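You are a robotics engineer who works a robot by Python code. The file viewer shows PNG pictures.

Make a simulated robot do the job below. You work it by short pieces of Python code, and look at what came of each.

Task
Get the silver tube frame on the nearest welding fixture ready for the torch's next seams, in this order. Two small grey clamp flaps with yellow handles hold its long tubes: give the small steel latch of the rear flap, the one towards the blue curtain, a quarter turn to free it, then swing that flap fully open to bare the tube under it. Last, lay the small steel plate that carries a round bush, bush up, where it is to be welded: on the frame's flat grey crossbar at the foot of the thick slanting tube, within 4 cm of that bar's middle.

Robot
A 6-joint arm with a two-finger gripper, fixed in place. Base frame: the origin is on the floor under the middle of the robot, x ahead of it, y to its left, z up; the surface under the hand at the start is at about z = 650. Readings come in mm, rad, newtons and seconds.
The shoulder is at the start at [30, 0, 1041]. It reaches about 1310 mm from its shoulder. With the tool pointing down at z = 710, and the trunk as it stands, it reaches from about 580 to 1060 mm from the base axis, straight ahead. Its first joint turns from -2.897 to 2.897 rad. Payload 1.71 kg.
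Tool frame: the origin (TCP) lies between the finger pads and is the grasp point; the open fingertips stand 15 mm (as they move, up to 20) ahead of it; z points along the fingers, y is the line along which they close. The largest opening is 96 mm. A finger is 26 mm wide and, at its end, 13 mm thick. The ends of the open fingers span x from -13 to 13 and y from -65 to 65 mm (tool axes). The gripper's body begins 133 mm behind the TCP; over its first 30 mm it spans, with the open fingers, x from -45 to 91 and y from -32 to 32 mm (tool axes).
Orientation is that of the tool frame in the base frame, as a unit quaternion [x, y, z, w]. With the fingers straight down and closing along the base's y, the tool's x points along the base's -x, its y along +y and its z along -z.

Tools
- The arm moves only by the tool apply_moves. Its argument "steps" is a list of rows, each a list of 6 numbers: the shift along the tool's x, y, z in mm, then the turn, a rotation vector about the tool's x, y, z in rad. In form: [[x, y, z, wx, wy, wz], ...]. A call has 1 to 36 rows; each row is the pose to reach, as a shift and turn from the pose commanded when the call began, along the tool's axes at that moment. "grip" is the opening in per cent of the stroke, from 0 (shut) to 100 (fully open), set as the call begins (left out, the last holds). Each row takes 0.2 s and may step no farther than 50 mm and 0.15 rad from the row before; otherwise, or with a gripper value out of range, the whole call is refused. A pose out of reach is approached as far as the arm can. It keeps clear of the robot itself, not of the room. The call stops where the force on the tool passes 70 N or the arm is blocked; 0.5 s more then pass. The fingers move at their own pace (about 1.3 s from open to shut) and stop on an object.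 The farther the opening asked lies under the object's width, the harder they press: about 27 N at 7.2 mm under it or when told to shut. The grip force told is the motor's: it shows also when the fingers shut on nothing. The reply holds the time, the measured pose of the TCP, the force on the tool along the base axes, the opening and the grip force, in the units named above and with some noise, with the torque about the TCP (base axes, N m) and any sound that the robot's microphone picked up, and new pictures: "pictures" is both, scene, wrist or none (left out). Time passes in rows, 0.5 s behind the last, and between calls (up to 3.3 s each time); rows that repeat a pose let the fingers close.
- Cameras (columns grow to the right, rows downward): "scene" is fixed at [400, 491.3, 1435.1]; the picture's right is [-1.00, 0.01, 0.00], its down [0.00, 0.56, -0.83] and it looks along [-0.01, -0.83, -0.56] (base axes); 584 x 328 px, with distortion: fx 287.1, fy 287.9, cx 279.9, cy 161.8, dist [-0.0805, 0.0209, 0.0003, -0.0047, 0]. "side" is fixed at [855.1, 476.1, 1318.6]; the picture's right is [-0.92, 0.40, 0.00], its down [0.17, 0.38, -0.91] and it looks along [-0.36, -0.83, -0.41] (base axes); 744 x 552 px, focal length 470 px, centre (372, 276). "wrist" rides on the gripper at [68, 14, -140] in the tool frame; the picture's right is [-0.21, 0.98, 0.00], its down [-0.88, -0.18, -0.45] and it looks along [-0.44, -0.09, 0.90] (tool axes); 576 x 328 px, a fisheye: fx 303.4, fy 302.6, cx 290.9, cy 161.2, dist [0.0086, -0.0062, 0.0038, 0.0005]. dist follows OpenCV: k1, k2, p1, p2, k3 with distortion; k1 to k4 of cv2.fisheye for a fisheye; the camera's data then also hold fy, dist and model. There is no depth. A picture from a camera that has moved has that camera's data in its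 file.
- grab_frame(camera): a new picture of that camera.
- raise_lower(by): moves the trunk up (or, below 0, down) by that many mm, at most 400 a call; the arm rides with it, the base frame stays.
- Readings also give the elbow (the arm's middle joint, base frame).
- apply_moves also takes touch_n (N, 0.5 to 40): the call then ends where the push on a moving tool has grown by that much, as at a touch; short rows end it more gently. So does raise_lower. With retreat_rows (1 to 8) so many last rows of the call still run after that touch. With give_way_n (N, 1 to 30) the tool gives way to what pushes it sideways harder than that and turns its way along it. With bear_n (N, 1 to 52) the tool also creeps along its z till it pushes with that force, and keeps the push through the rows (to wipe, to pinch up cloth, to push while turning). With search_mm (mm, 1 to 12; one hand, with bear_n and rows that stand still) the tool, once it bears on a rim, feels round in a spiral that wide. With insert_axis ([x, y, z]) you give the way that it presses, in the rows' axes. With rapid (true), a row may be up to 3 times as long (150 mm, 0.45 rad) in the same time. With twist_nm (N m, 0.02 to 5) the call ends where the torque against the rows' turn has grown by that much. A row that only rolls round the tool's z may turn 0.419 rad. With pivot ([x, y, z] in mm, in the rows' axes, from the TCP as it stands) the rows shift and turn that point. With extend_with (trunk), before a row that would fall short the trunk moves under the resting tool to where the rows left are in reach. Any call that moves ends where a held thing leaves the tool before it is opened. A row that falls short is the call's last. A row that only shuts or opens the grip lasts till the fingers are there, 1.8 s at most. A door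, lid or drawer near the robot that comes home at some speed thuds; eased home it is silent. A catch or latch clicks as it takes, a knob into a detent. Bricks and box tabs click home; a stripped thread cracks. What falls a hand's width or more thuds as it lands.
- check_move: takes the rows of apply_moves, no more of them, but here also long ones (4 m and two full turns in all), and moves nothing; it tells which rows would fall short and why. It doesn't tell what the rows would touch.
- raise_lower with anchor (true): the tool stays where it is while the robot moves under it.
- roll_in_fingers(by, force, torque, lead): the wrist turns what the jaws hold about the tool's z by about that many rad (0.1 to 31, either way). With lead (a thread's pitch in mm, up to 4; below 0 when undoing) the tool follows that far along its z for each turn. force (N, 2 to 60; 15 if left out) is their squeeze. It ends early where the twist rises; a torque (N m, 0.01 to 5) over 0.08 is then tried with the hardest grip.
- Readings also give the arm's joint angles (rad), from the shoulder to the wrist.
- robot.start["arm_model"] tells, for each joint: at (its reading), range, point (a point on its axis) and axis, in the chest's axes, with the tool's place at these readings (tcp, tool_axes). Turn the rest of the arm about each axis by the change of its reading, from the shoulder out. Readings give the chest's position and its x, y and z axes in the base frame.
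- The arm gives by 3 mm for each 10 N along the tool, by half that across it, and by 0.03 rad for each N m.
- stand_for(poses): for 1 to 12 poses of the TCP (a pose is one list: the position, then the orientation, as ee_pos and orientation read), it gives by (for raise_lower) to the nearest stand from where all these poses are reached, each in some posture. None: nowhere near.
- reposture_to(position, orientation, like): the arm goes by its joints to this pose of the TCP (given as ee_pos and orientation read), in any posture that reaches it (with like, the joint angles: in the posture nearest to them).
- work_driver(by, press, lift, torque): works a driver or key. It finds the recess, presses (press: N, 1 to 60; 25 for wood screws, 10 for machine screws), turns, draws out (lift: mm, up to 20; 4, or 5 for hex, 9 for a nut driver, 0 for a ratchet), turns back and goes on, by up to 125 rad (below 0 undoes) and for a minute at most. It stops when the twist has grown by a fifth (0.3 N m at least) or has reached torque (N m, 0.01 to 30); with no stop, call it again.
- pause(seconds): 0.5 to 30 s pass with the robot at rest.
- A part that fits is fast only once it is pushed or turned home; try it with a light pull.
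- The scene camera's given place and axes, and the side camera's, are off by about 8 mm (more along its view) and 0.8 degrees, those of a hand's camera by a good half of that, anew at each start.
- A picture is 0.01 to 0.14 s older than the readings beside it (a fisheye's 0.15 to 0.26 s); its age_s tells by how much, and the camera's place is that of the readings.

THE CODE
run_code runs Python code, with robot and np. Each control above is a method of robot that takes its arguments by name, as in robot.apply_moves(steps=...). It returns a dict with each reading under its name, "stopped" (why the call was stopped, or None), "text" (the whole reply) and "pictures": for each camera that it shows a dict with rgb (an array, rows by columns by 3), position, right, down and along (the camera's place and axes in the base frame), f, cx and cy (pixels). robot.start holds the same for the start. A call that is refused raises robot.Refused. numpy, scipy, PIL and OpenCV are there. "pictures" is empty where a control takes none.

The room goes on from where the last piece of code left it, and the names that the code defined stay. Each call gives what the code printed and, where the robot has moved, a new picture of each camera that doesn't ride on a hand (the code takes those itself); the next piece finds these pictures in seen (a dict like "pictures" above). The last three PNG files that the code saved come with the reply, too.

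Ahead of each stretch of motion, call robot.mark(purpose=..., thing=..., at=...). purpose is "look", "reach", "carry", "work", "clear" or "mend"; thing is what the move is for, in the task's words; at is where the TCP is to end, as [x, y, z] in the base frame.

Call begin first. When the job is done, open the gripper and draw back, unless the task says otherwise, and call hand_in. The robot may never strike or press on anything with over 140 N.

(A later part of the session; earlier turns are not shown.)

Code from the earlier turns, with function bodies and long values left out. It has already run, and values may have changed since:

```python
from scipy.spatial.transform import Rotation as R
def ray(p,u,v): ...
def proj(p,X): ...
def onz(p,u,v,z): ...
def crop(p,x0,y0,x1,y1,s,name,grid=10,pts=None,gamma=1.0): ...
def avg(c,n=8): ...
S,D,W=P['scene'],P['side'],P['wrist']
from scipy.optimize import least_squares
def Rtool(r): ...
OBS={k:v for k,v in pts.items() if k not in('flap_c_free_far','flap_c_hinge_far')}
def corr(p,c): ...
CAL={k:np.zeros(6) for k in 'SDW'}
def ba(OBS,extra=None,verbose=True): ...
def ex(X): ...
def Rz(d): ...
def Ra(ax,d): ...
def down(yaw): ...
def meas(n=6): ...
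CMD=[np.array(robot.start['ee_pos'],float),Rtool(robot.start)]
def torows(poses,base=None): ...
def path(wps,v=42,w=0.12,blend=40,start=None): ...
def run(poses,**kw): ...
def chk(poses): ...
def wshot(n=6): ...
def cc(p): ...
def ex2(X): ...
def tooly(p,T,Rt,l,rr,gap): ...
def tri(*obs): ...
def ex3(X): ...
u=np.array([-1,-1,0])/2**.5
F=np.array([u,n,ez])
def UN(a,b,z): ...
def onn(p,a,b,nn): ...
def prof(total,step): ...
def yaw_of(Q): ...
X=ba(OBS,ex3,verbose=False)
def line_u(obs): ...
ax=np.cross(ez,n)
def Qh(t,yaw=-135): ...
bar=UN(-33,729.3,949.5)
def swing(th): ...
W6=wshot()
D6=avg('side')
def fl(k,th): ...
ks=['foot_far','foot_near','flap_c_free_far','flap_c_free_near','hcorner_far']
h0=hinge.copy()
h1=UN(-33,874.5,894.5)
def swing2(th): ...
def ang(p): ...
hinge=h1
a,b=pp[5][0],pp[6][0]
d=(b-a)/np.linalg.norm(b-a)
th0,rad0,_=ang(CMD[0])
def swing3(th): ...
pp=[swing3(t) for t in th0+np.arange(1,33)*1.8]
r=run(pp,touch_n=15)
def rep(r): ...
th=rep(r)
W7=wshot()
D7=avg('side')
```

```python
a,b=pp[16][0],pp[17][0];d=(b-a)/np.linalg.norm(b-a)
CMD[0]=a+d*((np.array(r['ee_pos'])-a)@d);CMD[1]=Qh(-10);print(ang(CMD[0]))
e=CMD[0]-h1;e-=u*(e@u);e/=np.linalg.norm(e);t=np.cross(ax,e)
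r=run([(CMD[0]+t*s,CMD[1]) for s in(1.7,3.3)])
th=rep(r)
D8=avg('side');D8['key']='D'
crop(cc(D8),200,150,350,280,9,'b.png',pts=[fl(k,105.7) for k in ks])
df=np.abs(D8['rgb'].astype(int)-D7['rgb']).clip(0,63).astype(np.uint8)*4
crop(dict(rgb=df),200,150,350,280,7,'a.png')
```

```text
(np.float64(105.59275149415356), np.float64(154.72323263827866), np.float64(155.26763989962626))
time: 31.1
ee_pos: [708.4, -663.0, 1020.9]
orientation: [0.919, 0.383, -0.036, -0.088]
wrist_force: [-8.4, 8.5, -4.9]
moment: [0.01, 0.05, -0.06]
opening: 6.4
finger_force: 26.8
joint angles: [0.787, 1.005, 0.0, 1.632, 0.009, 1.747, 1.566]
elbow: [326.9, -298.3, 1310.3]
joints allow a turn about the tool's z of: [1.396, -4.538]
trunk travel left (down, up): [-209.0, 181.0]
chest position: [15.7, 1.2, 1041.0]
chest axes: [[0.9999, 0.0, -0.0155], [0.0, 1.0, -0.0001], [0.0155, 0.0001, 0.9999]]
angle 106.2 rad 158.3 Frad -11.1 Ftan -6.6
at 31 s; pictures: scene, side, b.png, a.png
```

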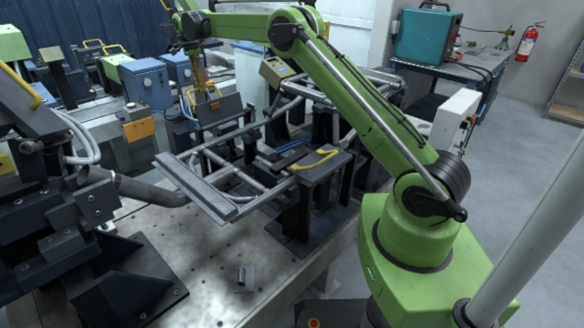

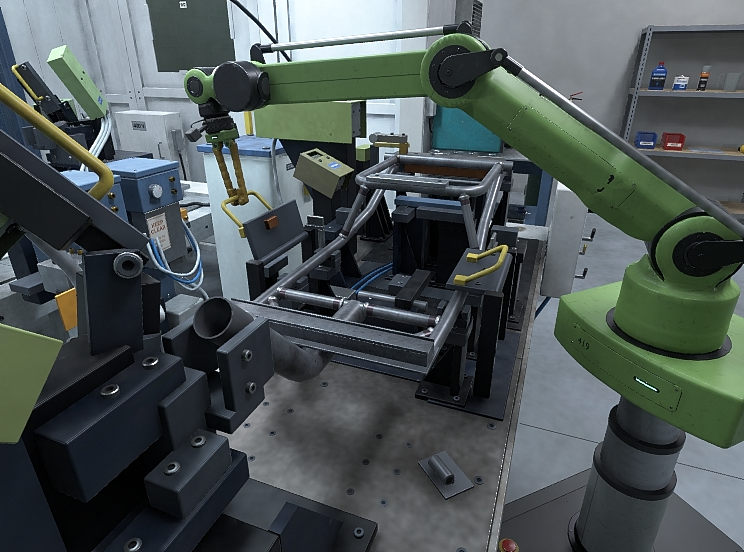

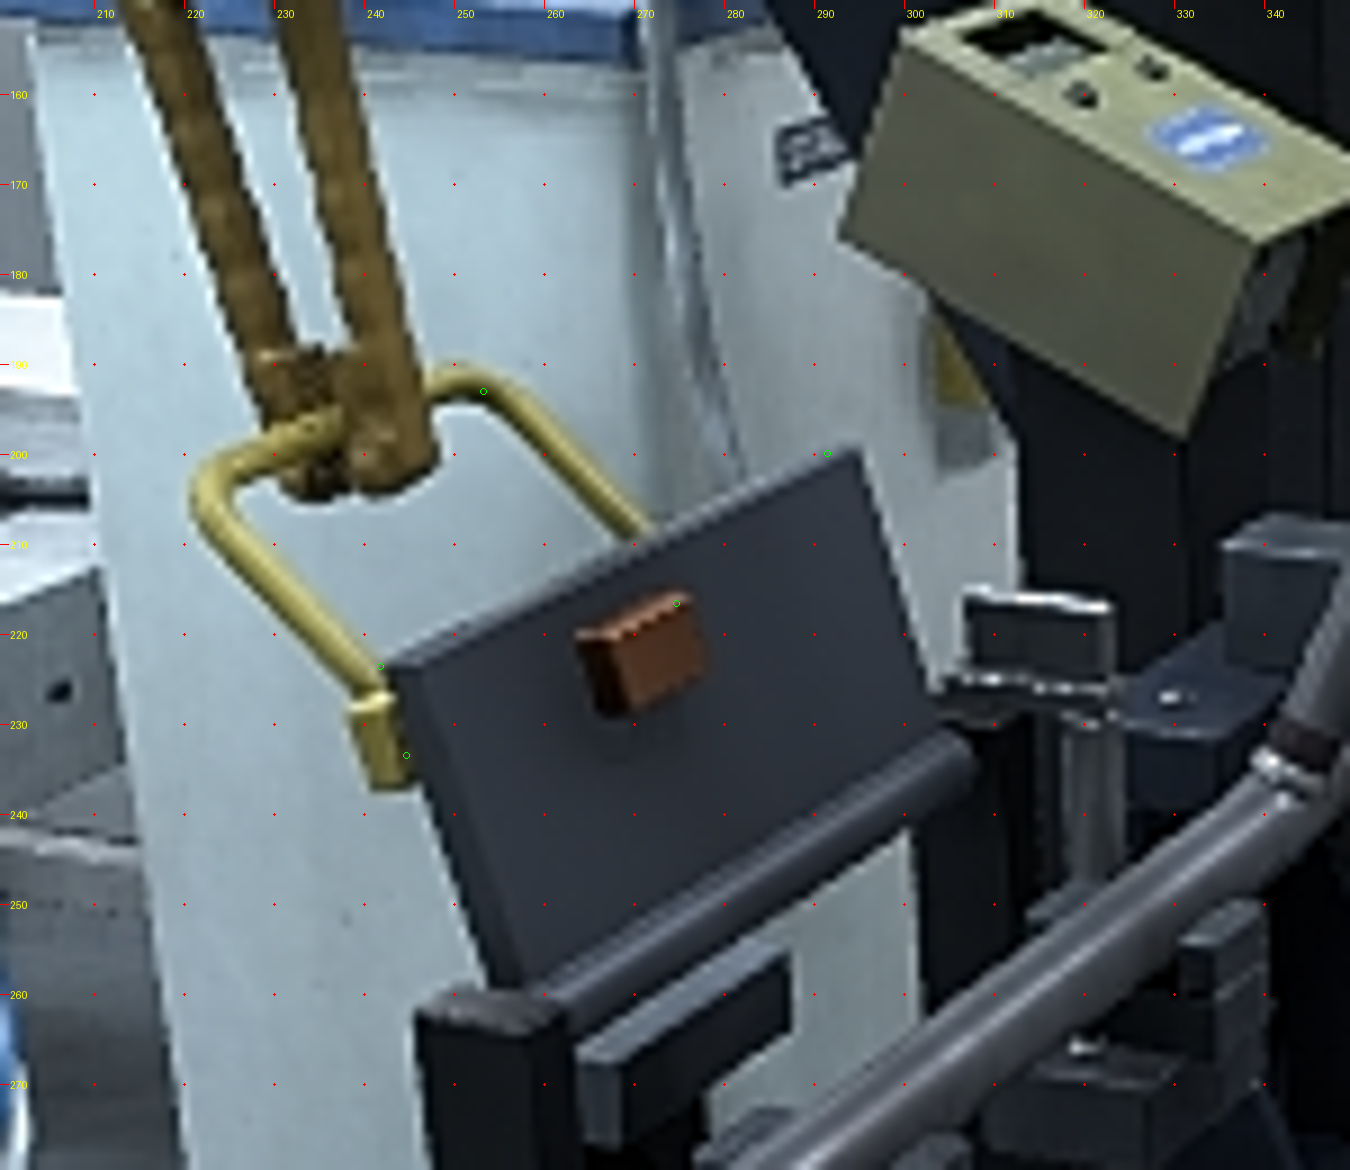

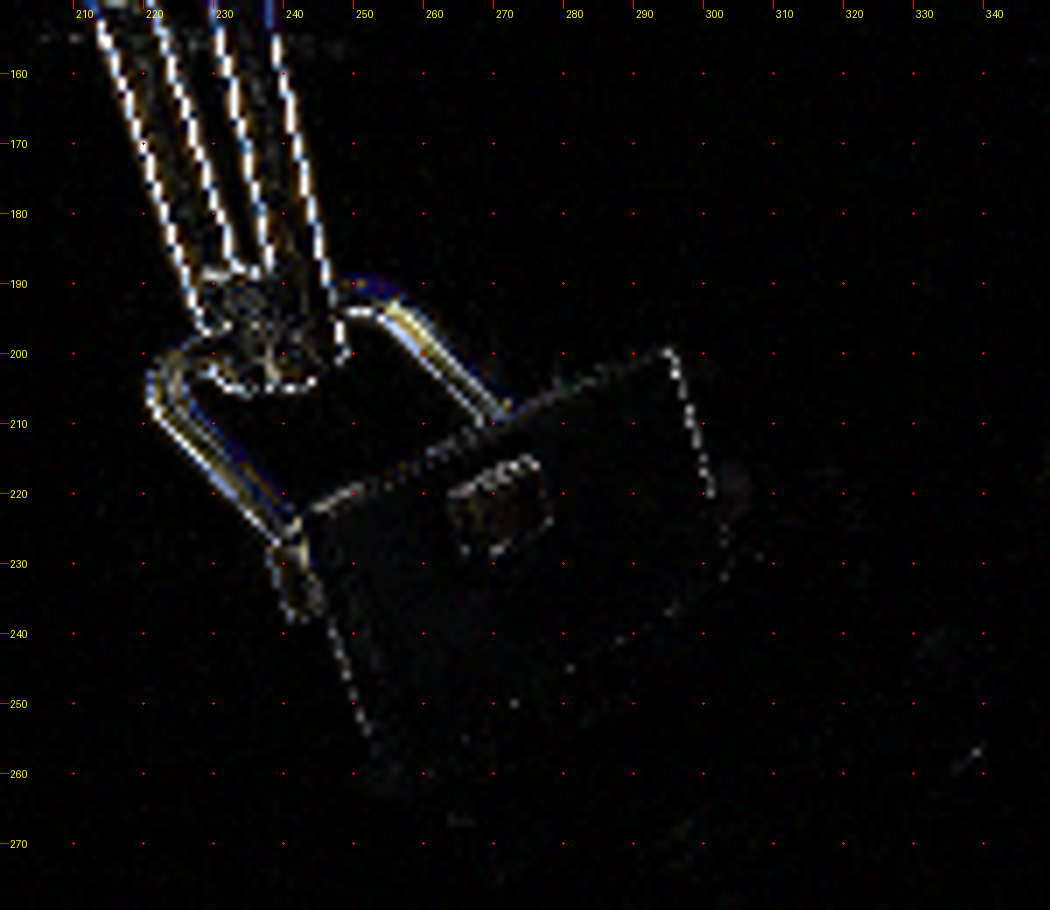

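```python
Dn=avg('side',16);Dn['key']='D';Sn=avg('scene',16);Sn['key']='S'
crop(Dn,385,320,455,385,18,'a.png',grid=5,gamma=0.7)
crop(Sn,205,190,255,232,26,'b.png',grid=5,gamma=0.8)
crop(Dn,410,442,480,505,18,'c.png',grid=5,gamma=0.6)
```

```text
at 31 s; pictures: a.png, b.png, c.png
```

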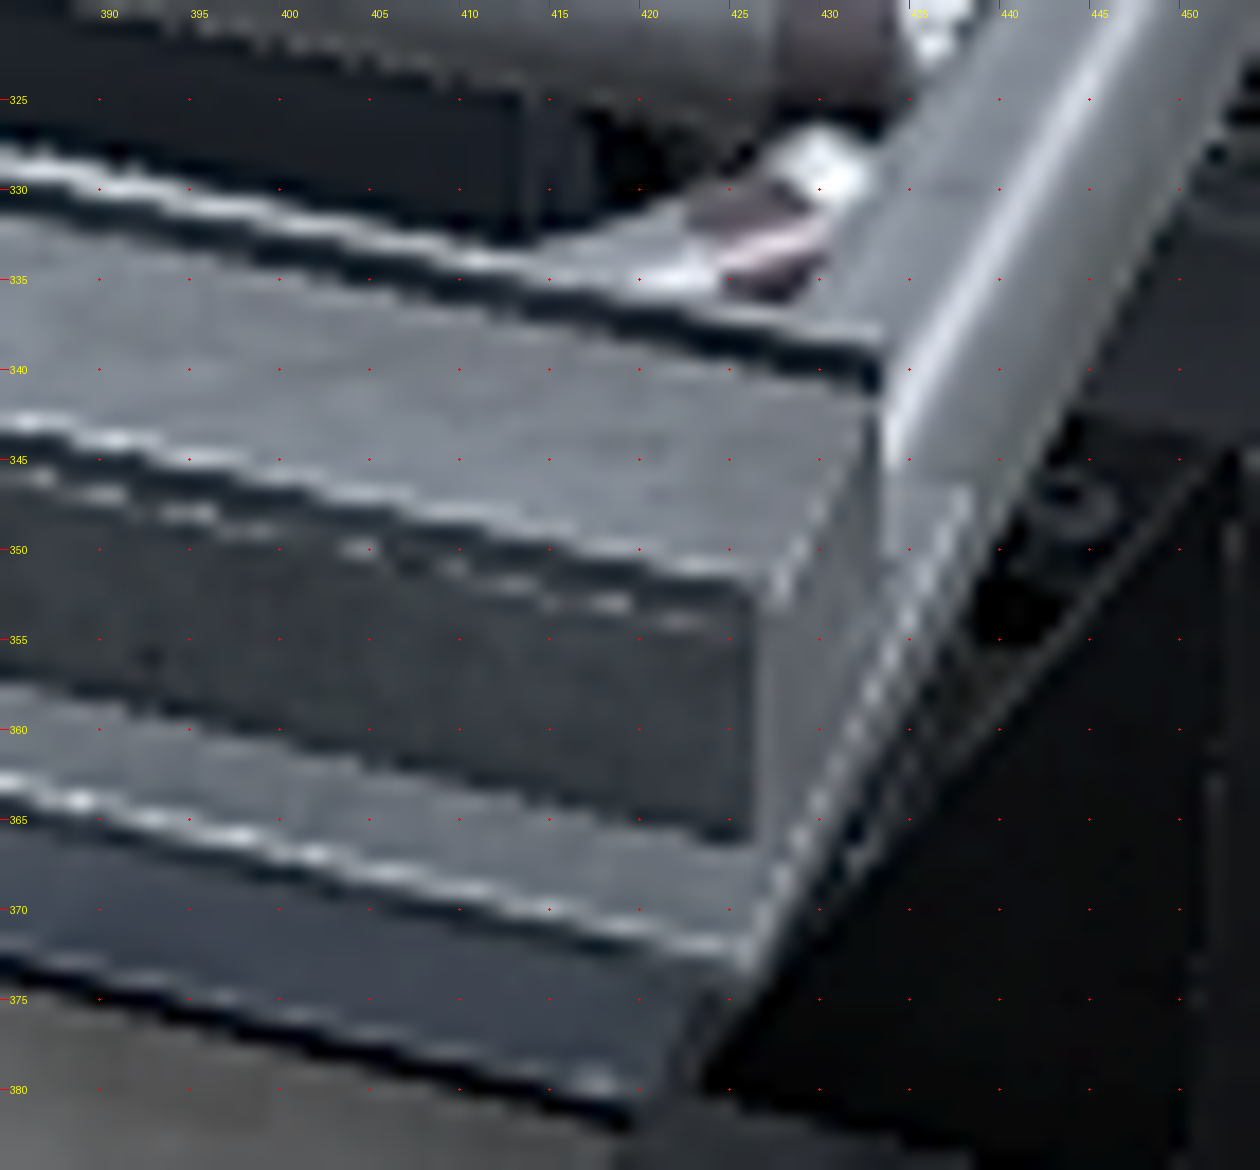

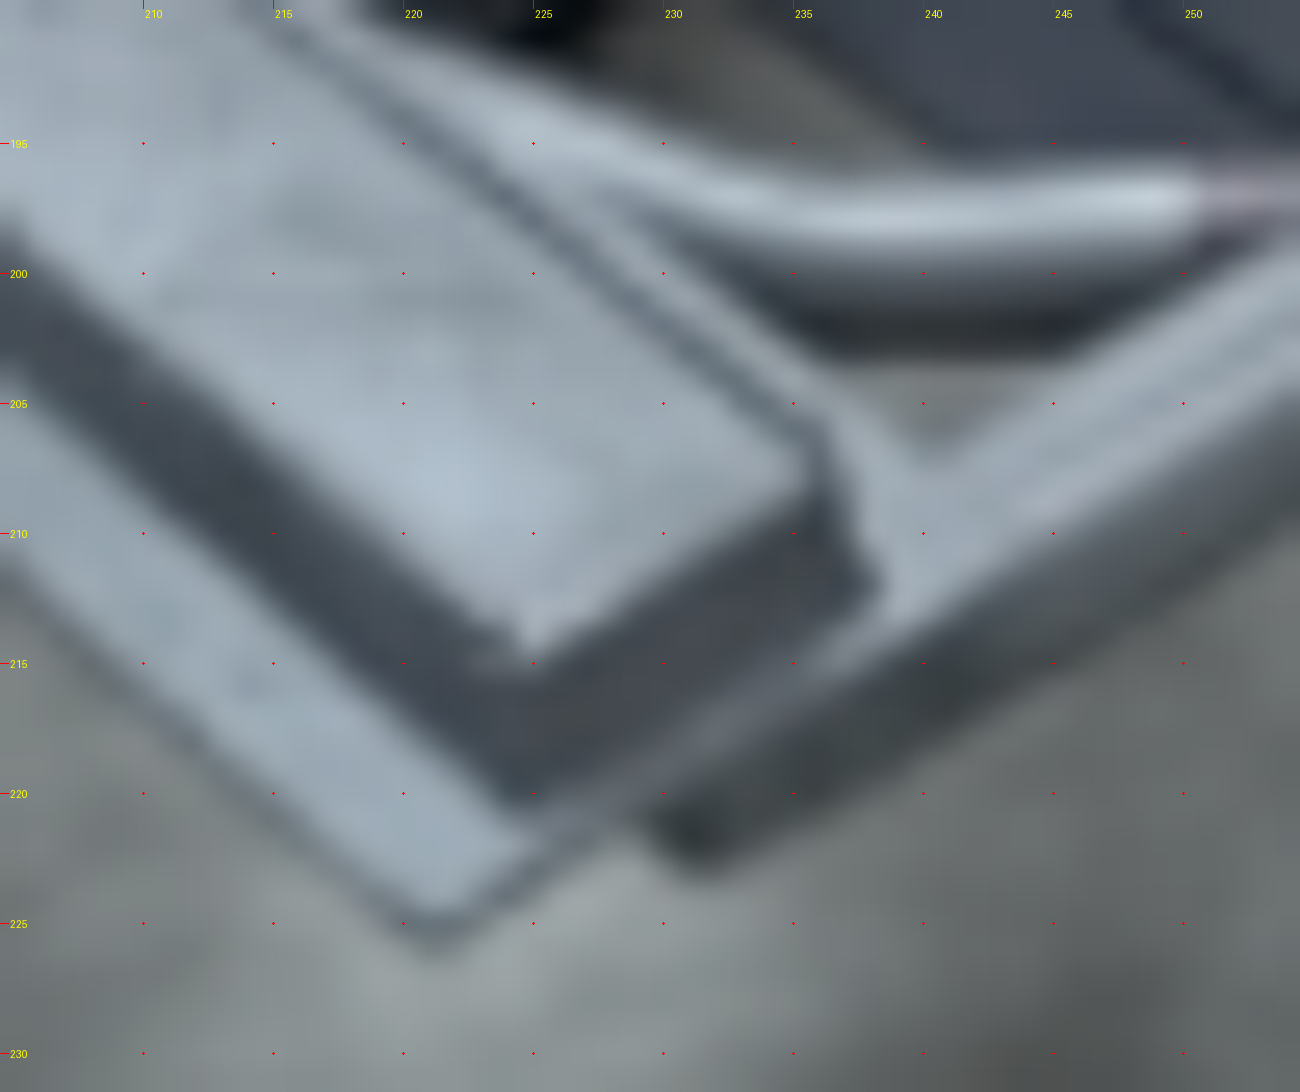

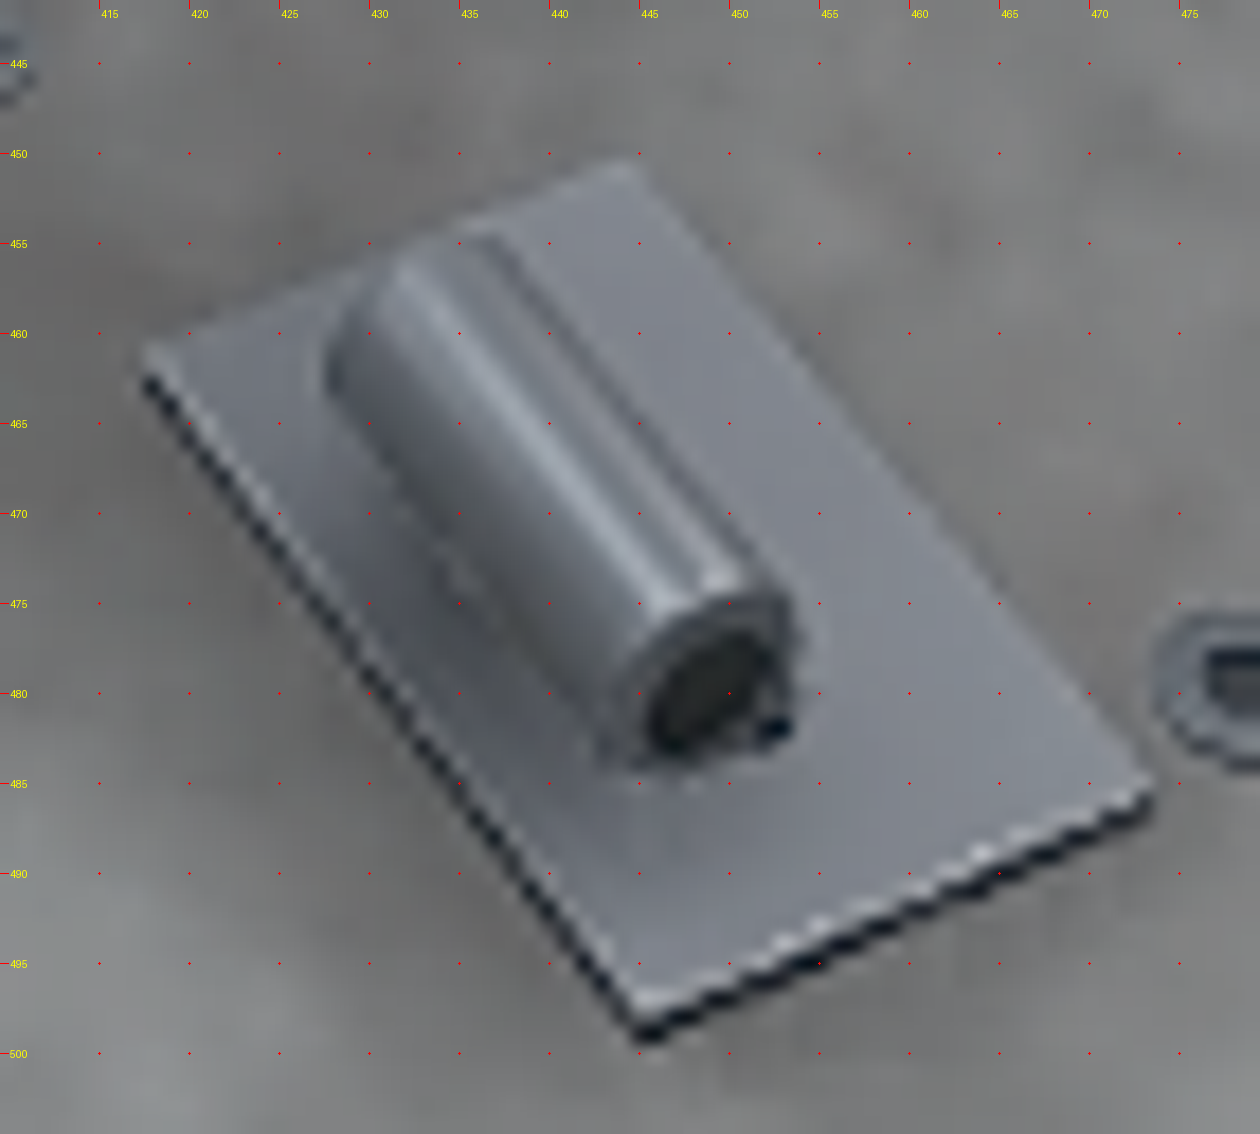

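```python
def ba2(OBS,extra=None):
    keys=list(OBS); X0=np.array([tri(*OBS[k])[0] for k in keys])
    pics=[]
    for k in keys:
        for p,_,_ in OBS[k]:
            if p['key']=='W' and not any(p is q for q in pics): pics.append(p)
    def pid(p): return next((i+1 for i,q in enumerate(pics) if q is p),0)
    rays=[(i,p['key'],p.get('Rt',np.eye(3)),*ray(p,a,b),p['f'],0 if k in('fL','fR') else pid(p)) for i,k in enumerate(keys) for p,a,b in OBS[k]]
    I=np.array([r[0] for r in rays]);C=np.array(['SDW'.index(r[1]) for r in rays]);RT=np.array([r[2] for r in rays]);O=np.array([r[3] for r in rays]);Dd=np.array([r[4] for r in rays]);Ff=np.array([r[5] for r in rays]);J=np.array([r[6] for r in rays]);m=18+6*len(pics)
    def f(x):
        c=x[:18].reshape(3,6);e=np.r_[np.zeros((1,6)),x[18:m].reshape(-1,6)];X=x[m:].reshape(-1,3)
        dp=np.einsum('nij,nj->ni',RT,c[C,:3])+e[J,:3];w=np.einsum('nij,nj->ni',RT,c[C,3:])+e[J,3:]
        d=R.from_rotvec(w).apply(Dd);v=X[I]-O-dp;v/=np.linalg.norm(v,axis=1)[:,None]
        q=((v-d)*Ff[:,None]/0.6).ravel();q=q/(1+q*q/4)**.25
        r=[q,(c/np.array([[6,6,6,.009,.009,.009]]*2+[[3,3,3,.006,.006,.006]])).ravel(),(e[1:]/np.array([1,1,1,.002,.002,.002])).ravel()]
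        if extra: r.append(np.array(extra(dict(zip(keys,X)))))
        return np.concatenate(r)
    s=least_squares(f,np.r_[np.zeros(m),X0.ravel()],x_scale='jac')
    for i,k in enumerate('SDW'): CAL[k]=s.x[:18].reshape(3,6)[i]
    print(s.x[:m].reshape(-1,6).round(3),s.cost)
    return dict(zip(keys,s.x[m:].reshape(-1,3)))
OBS['bush_end']=[(S,240.4,283),(D,448.7,479.3)]
OBS['plat']=[(S,364,194),(D,561,296)]
del OBS['plat']
OBS['bar_top_near']=[(S,224.3,213.8),(D,426.5,351.3)]
OBS['bar_top_near2']=[(S,236,205.7),(D,433.3,338.2)]
X=ba2(OBS,ex3)
for k in ['pl1','pl2','pl3','pl4','bush_end','holeA','bar_top_near','bar_top_near2','bar_top_far2','bar_flange_near','wing_top_far']: print(k,X[k].round(1),(F@X[k]).round(1))
zb=X['bush_end'][2]
print('bush far',onz(cc(D),432.8,459,zb),onz(cc(S),240.8,269,zb),'sides',onz(cc(S),236.6,276,zb),onz(cc(S),244.5,276,zb))
print('bar far', onz(cc(S),154,154.7,X['bar_top_far2'][2]))
print('platform',tri((cc(S),364,194),(cc(D),561,296)),tri((cc(S),370.5,273),(cc(D),646.5,384)))
```

```text
[[-7.723 -4.583 -4.872  0.004  0.005 -0.003]
 [ 1.149  4.12  -2.969  0.001 -0.002 -0.001]
 [-4.852  2.207 -0.295  0.007 -0.012 -0.   ]
 [ 0.098 -0.302  0.816 -0.002 -0.001 -0.002]
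 [-1.29   0.984 -0.043  0.     0.001  0.003]
 [ 0.017 -0.011 -0.763 -0.    -0.    -0.001]
 [ 0.796 -0.445  0.033 -0.    -0.     0.   ]] 43.25109804129364
pl1 [464.5 -78.5 650.9] [-272.9  384.   650.9]
pl2 [460.5   9.9 651.3] [-332.6  318.6  651.3]
pl3 [518.2  11.4 649.5] [-374.5  358.4  649.5]
pl4 [524.3 -74.9 652. ] [-317.8  423.7  652. ]
bush_end [500.3  -7.7 664.1] [-348.3  359.3  664.1]
holeA [443.5   1.2 647.6] [-314.5  312.7  647.6]
bar_top_near [529.4 -55.1 902.8] [-335.4  413.3  902.8]
bar_top_near2 [501.7 -81.8 905. ] [-297.   412.6  905. ]
bar_top_far2 [ 782.5 -364.5  903.8] [-295.6  811.   903.8]
bar_flange_near [537.4 -39.9 875.3] [-351.8  408.2  875.3]
wing_top_far [ 494.3 -688.   940.5] [136.9 836.  940.5]
bush far [502.3 -57.9 664.1] [504.1 -56.7 664.1] sides [514.3 -31.9 664.1] [490.4 -31.9 664.1]
bar far [ 812.8 -336.   903.8]
platform (array([ 123.2, -183.3,  857.3]), [0.1, 0.1]) (array([158.7,  64.1, 810. ]), [0.5, 0.5])
at 31 s; pictures: none, as the robot has not moved
```

```python
bush=np.array([501.7,-32.5,664.]);byaw=3.3
def Qp(yaw,t=25): return Rz(yaw)@Ra([1,0,0],-t)@down(-90)
print(Qp(byaw).round(2))
mid=UN(-316.3,612,904)
def pose7(p,Q): return list(map(float,np.r_[p,R.from_matrix(Q).as_quat()]))
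gp=bush+[0,3,10]
for t in (20,25):
    poses=[pose7(gp-s*Qp(byaw,t)[:,2],Qp(byaw,t)) for s in (-6,80,200,320)]+[pose7(mid+[0,0,z],Qp(45,t)) for z in (25,120)]
    print(t,robot.stand_for(poses=poses)['text'])
```

```text
[[-0.05  1.    0.02]
 [ 0.9   0.06 -0.42]
 [-0.42 -0.   -0.91]]
20 by: -200.0
25 by: -200.0
at 31 s; pictures: scene, side
```

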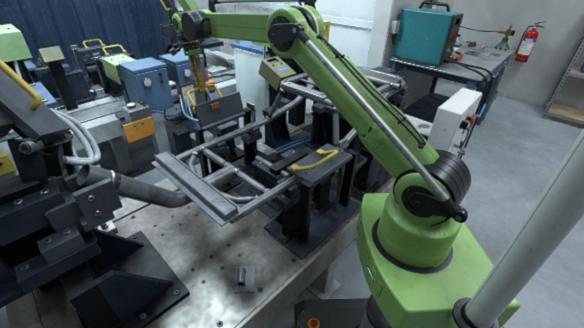

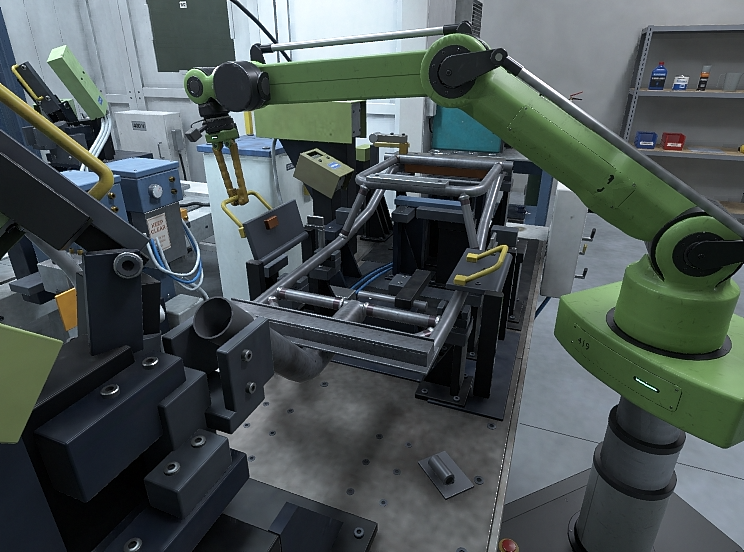

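```python
Qg=Qp(byaw,25)
for dz in (110,130,150,170,200):
    o=np.array([0,0,dz])
    print(dz);chk([(CMD[0]+[0,0,70],CMD[1])]+[(gp-s*Qg[:,2]+o,Qg) for s in (330,200,80,-6,200,330)]+[(mid+[0,0,z]+o,Qp(45)) for z in (80,20,150)])
```

```text
110
every row is in reach
130
every row is in reach
150
every row is in reach
170
every row is in reach
200
every row is in reach
at 31 s; pictures: scene, side
```

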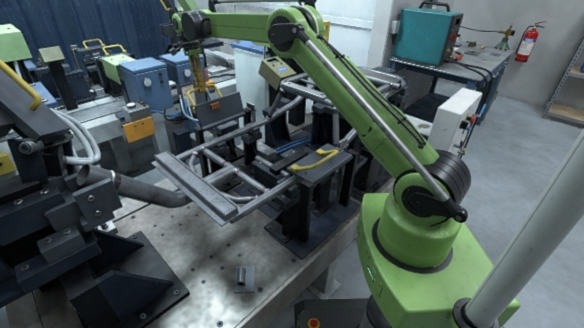

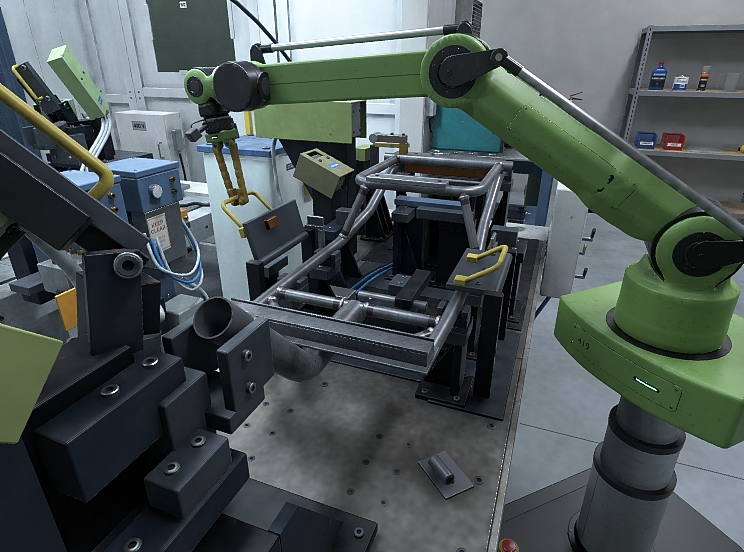

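```python
robot.mark(purpose="clear",thing="yellow handle of the rear flap",at=list(map(float,CMD[0])))
r=run([tuple(CMD)],grip=52)
hov=gp-250*Qg[:,2]+[0,0,140]
robot.mark(purpose="reach",thing="small steel plate with the round bush",at=list(map(float,gp)))
pp=path([(CMD[0]+[0,0,65],CMD[1]),(hov,Qg)],v=45,w=0.13,blend=35)
print(len(pp))
r=run(pp)
r=robot.raise_lower(by=-140);print(r['text']);CMD[0]=CMD[0]+[0,0,-140]
print(CMD[0],r['ee_pos'])
W8=wshot()
crop(cc(W8),0,0,576,328,3,'a.png',grid=20,pts=[X[k] for k in ['pl1','pl2','pl3','pl4','bush_end','holeA','bar_top_near','bar_top_near2','bar_flange_near','hole1','hole2','hole3','hole4','hole5','hole6','hole7','hole8']])
```

```text
time: 33.3
ee_pos: [707.1, -659.9, 1021.6]
orientation: [0.92, 0.381, -0.038, -0.087]
wrist_force: [0.0, 0.2, 0.2]
mean force: [-0.71, 0.2, -1.51]
moment: [0.01, -0.02, 0.02]
opening: 50.0
finger_force: 0.0
joint angles: [0.787, 0.997, 0.0, 1.639, 0.009, 1.749, 1.569]
elbow: [324.7, -298.4, 1315.4]
joints allow a turn about the tool's z of: [1.396, -4.538]
trunk travel left (down, up): [-208.0, 182.0]
chest position: [15.9, 1.0, 1041.0]
chest axes: [[0.9999, 0.0, -0.0158], [0.0, 1.0, 0.0001], [0.0158, -0.0001, 0.9999]]
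21
time: 37.9
ee_pos: [492.7, 72.7, 1047.8]
orientation: [0.667, 0.713, -0.149, 0.158]
wrist_force: [-0.6, 0.2, -0.1]
moment: [-0.03, -0.01, 0.03]
opening: 50.0
finger_force: 0.0
joint angles: [-0.387, -0.023, 0.0, 2.161, -0.421, 1.695, 1.869]
elbow: [21.2, -3.0, 1539.5]
joints allow a turn about the tool's z of: [1.047, -4.712]
trunk travel left (down, up): [-208.0, 182.0]
chest position: [15.4, 1.3, 1041.0]
chest axes: [[0.9999, 0.0, -0.0153], [0.0, 1.0, -0.0002], [0.0153, 0.0002, 0.9999]]
time: 40.2
ee_pos: [492.8, 71.9, 909.1]
orientation: [0.668, 0.713, -0.148, 0.155]
wrist_force: [-0.2, -0.5, 0.1]
moment: [-0.03, 0.0, 0.01]
opening: 50.0
finger_force: 0.0
joint angles: [-0.382, -0.017, 0.0, 2.159, -0.417, 1.693, 1.866]
elbow: [21.8, -4.3, 1399.9]
trunk travel left (down, up): [-68.0, 322.0]
chest position: [13.6, -0.7, 902.1]
chest axes: [[0.9999, 0.0, -0.0156], [0.0, 1.0, -0.0001], [0.0156, 0.0001, 0.9999]]
[495.61809775  75.97937079 900.57694676] [492.8, 71.9, 909.1]
at 40 s; pictures: scene, side, a.png
```

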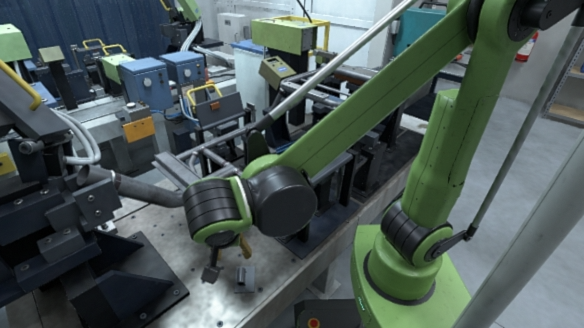

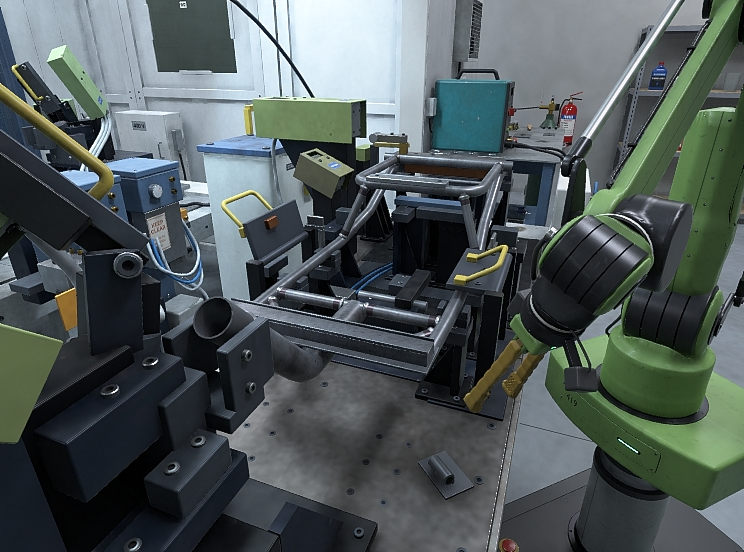

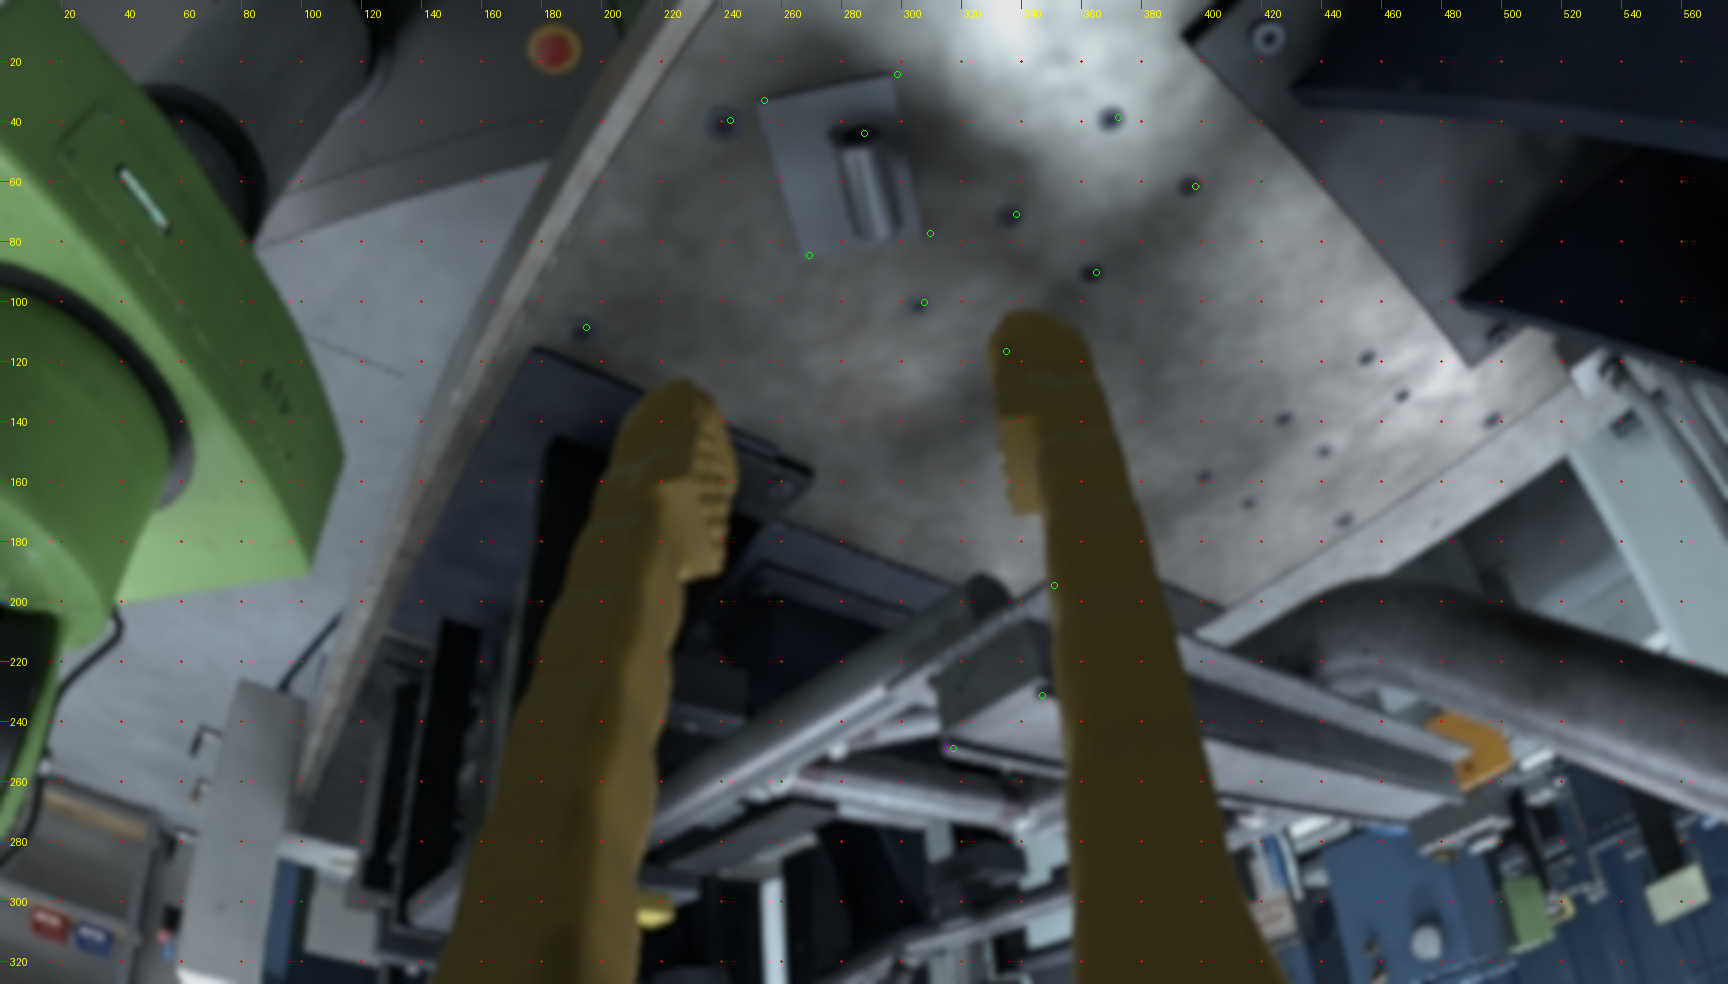

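```python
r8=r
crop(W8,225,10,345,110,11,'a.png',gamma=0.7)
crop(W8,290,170,520,290,6,'b.png',gamma=0.7)
```

```text
at 40 s; pictures: a.png, b.png
```

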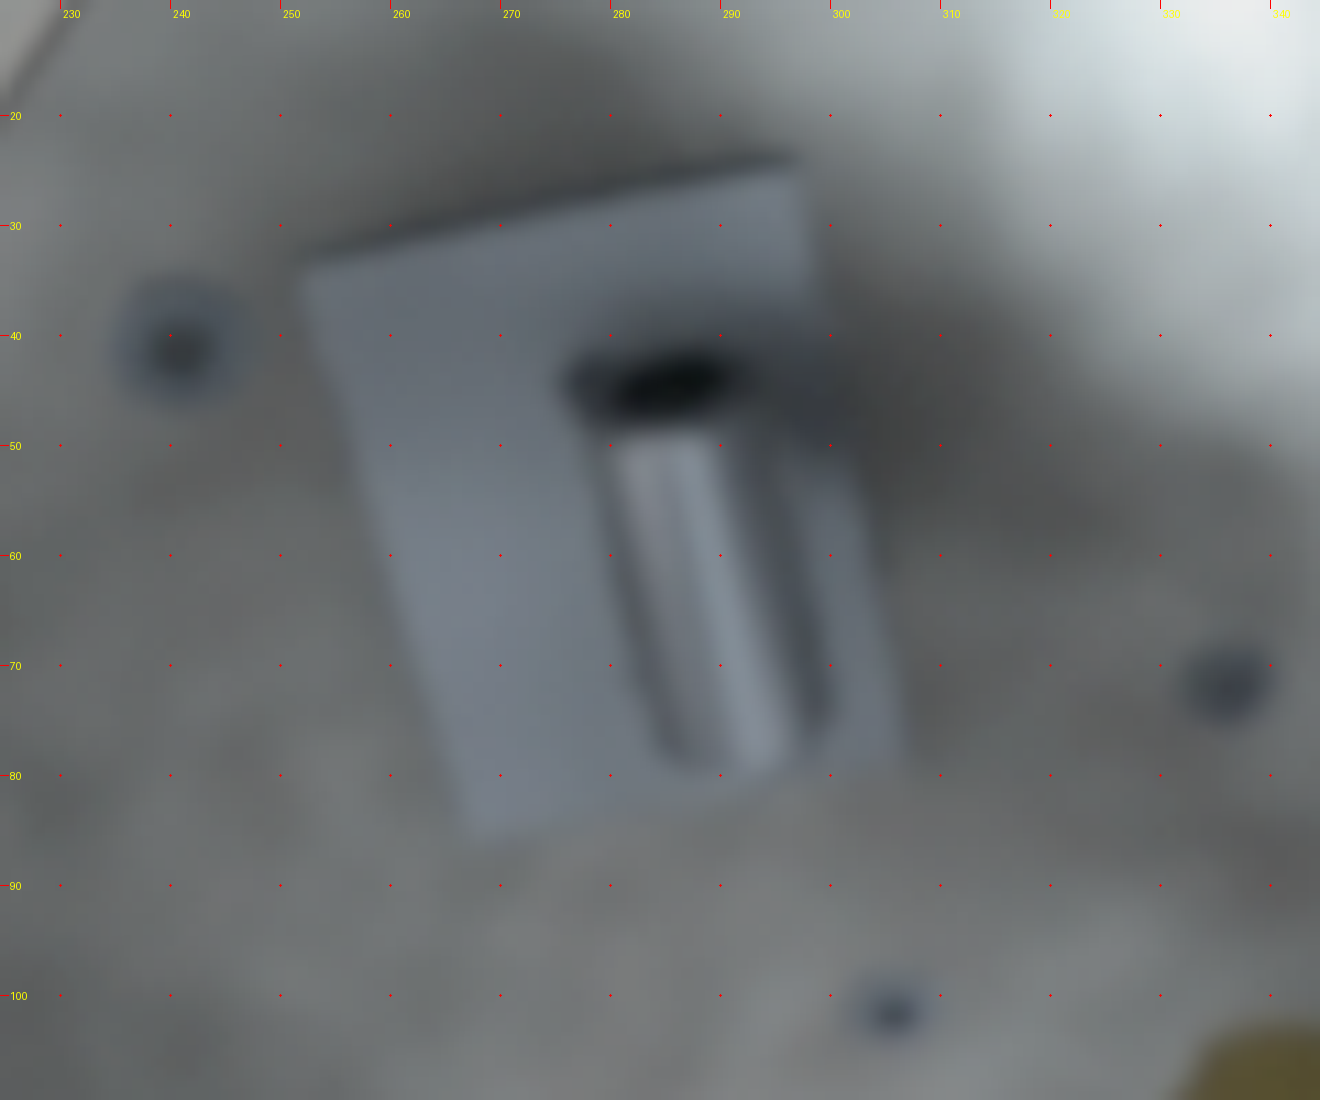

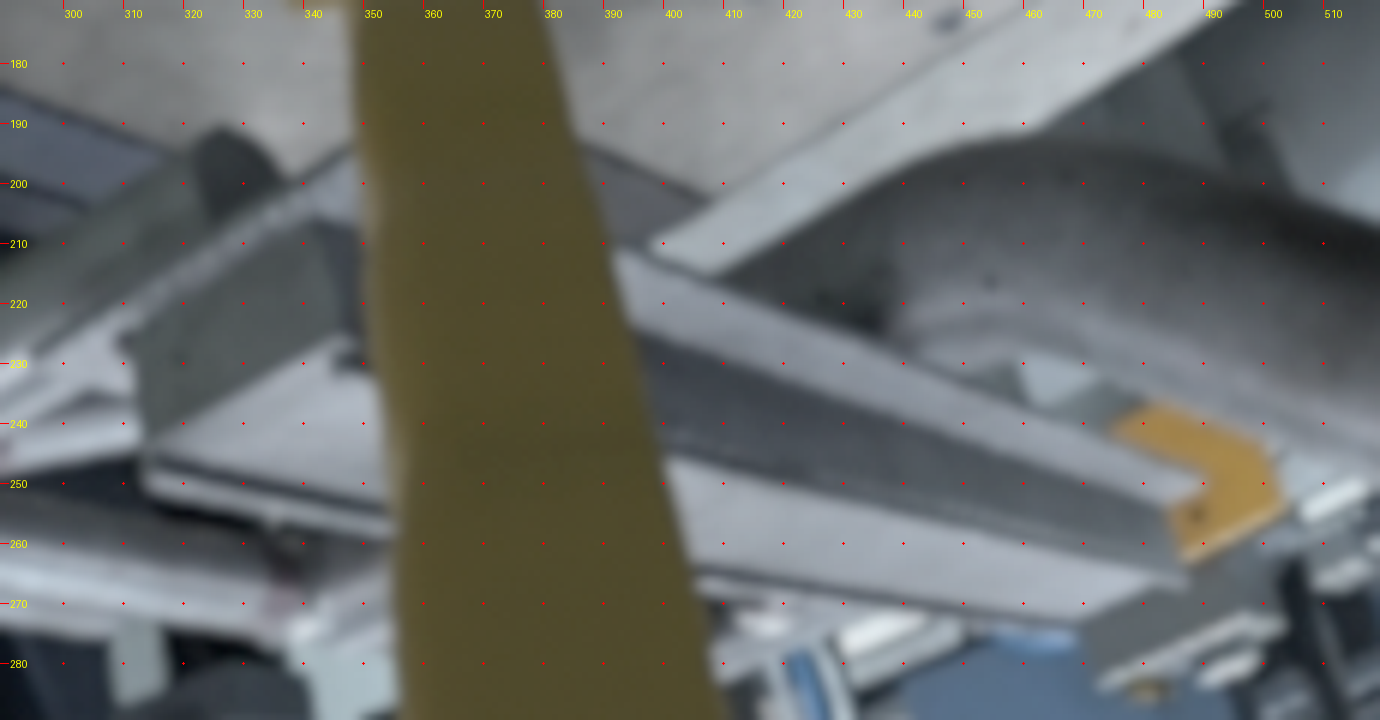

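```python
for k,px in {'pl1':(267.3,86.5),'pl2':(251.5,33.7),'pl3':(297,24.7),'pl4':(307.7,78),'bush_end':(285.3,44.3),'holeA':(241,41.2),'hole2':(305.8,101.6),'hole4':(336.2,71.9),'hole3':(363,90.7),'hole5':(395.7,61.7),'hole6':(370,39),'hole8':(193.5,110),'bar_top_near':(345.3,231.7),'bar_top_near2':(314.7,249.3),'bar_top_far2':(469,274.5),'bp_bolt':(422.3,12.3)}.items():
    OBS[k]=OBS[k]+[(W8,*px)]
X=ba2(OBS,ex3)
for k in ['pl1','pl2','pl3','pl4','bush_end','holeA','bar_top_near','bar_top_near2','bar_top_far2','bar_flange_near','wing_top_far']: print(k,X[k].round(1),(F@X[k]).round(1))
zb=X['bush_end'][2]
print('bush far',onz(cc(D),432.8,459,zb),onz(cc(W8),291.7,75,zb),'sides',onz(cc(W8),279,62,zb),onz(cc(W8),297.5,58.5,zb))
dv=(X['pl2']-X['pl1']+X['pl3']-X['pl4']);byaw=np.degrees(np.arctan2(-dv[0],dv[1]));print(byaw)
bush=X['bush_end']-25*Rz(byaw)@[0,1,0];print(bush)
Qg=Qp(byaw,25)
CMD[:]=[np.array(r8['ee_pos'])+[0.7,0,-1.7],(R.from_matrix([Rtool(r8),W8['Rt']]).mean()).as_matrix()]
gp=bush+[0,5,11]
if np.linalg.norm(bush-[501.7,-32.5,664])<8:
    r=run(path([(gp-50*Qg[:,2],Qg)],v=36),grip=50)
    print(CMD[0],R.from_matrix(Rtool(r)@Qg.T).as_rotvec())
    W9=wshot();D9=avg('side');D9['key']='D'
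    crop(cc(W9),190,10,390,200,7,'a.png',pts=[X[k] for k in ['pl1','pl2','pl3','pl4','bush_end','holeA']]+[bush],gamma=0.7)
    crop(cc(D9),400,390,520,510,10,'b.png',pts=[bush,r['ee_pos']],gamma=0.7)
```

```text
[[-8.599 -4.254 -4.207  0.003  0.008 -0.001]
 [ 0.55   5.292 -4.103  0.     0.001  0.001]
 [-5.697  1.974 -0.573  0.006 -0.008 -0.001]
 [ 0.044 -0.371  0.851 -0.002 -0.    -0.001]
 [-1.307  0.996 -0.112  0.     0.001  0.004]
 [-0.211 -0.074 -0.781 -0.    -0.    -0.001]
 [ 0.797 -0.372  0.045 -0.    -0.     0.   ]
 [ 0.362 -0.018  0.095  0.    -0.001 -0.   ]] 46.277801924682414
pl1 [462.1 -79.5 650.7] [-270.5  383.   650.7]
pl2 [457.5   9.8 650.5] [-330.4  316.6  650.5]
pl3 [516.7  12.4 650.5] [-374.1  356.6  650.5]
pl4 [522.3 -74.7 652. ] [-316.5  422.1  652. ]
bush_end [498.3  -7.  664.2] [-347.4  357.2  664.2]
holeA [440.9   0.2 646.9] [-311.9  311.6  646.9]
bar_top_near [528.3 -54.6 902.9] [-334.9  412.2  902.9]
bar_top_near2 [499.8 -82.6 904.2] [-295.   411.8  904.2]
bar_top_far2 [ 782.1 -361.3  904.4] [-297.6  808.5  904.4]
bar_flange_near [536.  -39.8 875.1] [-350.9  407.1  875.1]
wing_top_far [ 494.2 -688.   940.7] [137.  836.  940.7]
bush far [500.3 -57.7 664.2] [499.6 -56.9 664.2] sides [485.6 -32.4 664.2] [510.6 -31.2 664.2]
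3.303627921396894
[499.69466791 -31.92887986 664.15322043]
time: 42.8
ee_pos: [498.6, -3.9, 722.1]
orientation: [0.67, 0.71, -0.15, 0.154]
wrist_force: [0.1, 0.9, 0.2]
moment: [0.0, 0.0, -0.02]
opening: 47.0
finger_force: 0.0
joint angles: [-0.222, 0.33, 0.0, 2.695, -0.429, 1.63, 1.724]
elbow: [188.9, 35.5, 1373.3]
joints allow a turn about the tool's z of: [1.222, -4.712]
trunk travel left (down, up): [-68.0, 322.0]
chest position: [13.7, -0.7, 902.0]
chest axes: [[0.9999, 0.0, -0.0157], [0.0, 1.0, -0.0001], [0.0157, 0.0001, 0.9999]]
[498.47695169  -5.83308276 720.46860978] [ 0.00248279  0.00679795 -0.00117715]
at 43 s; pictures: scene, side, a.png, b.png
```

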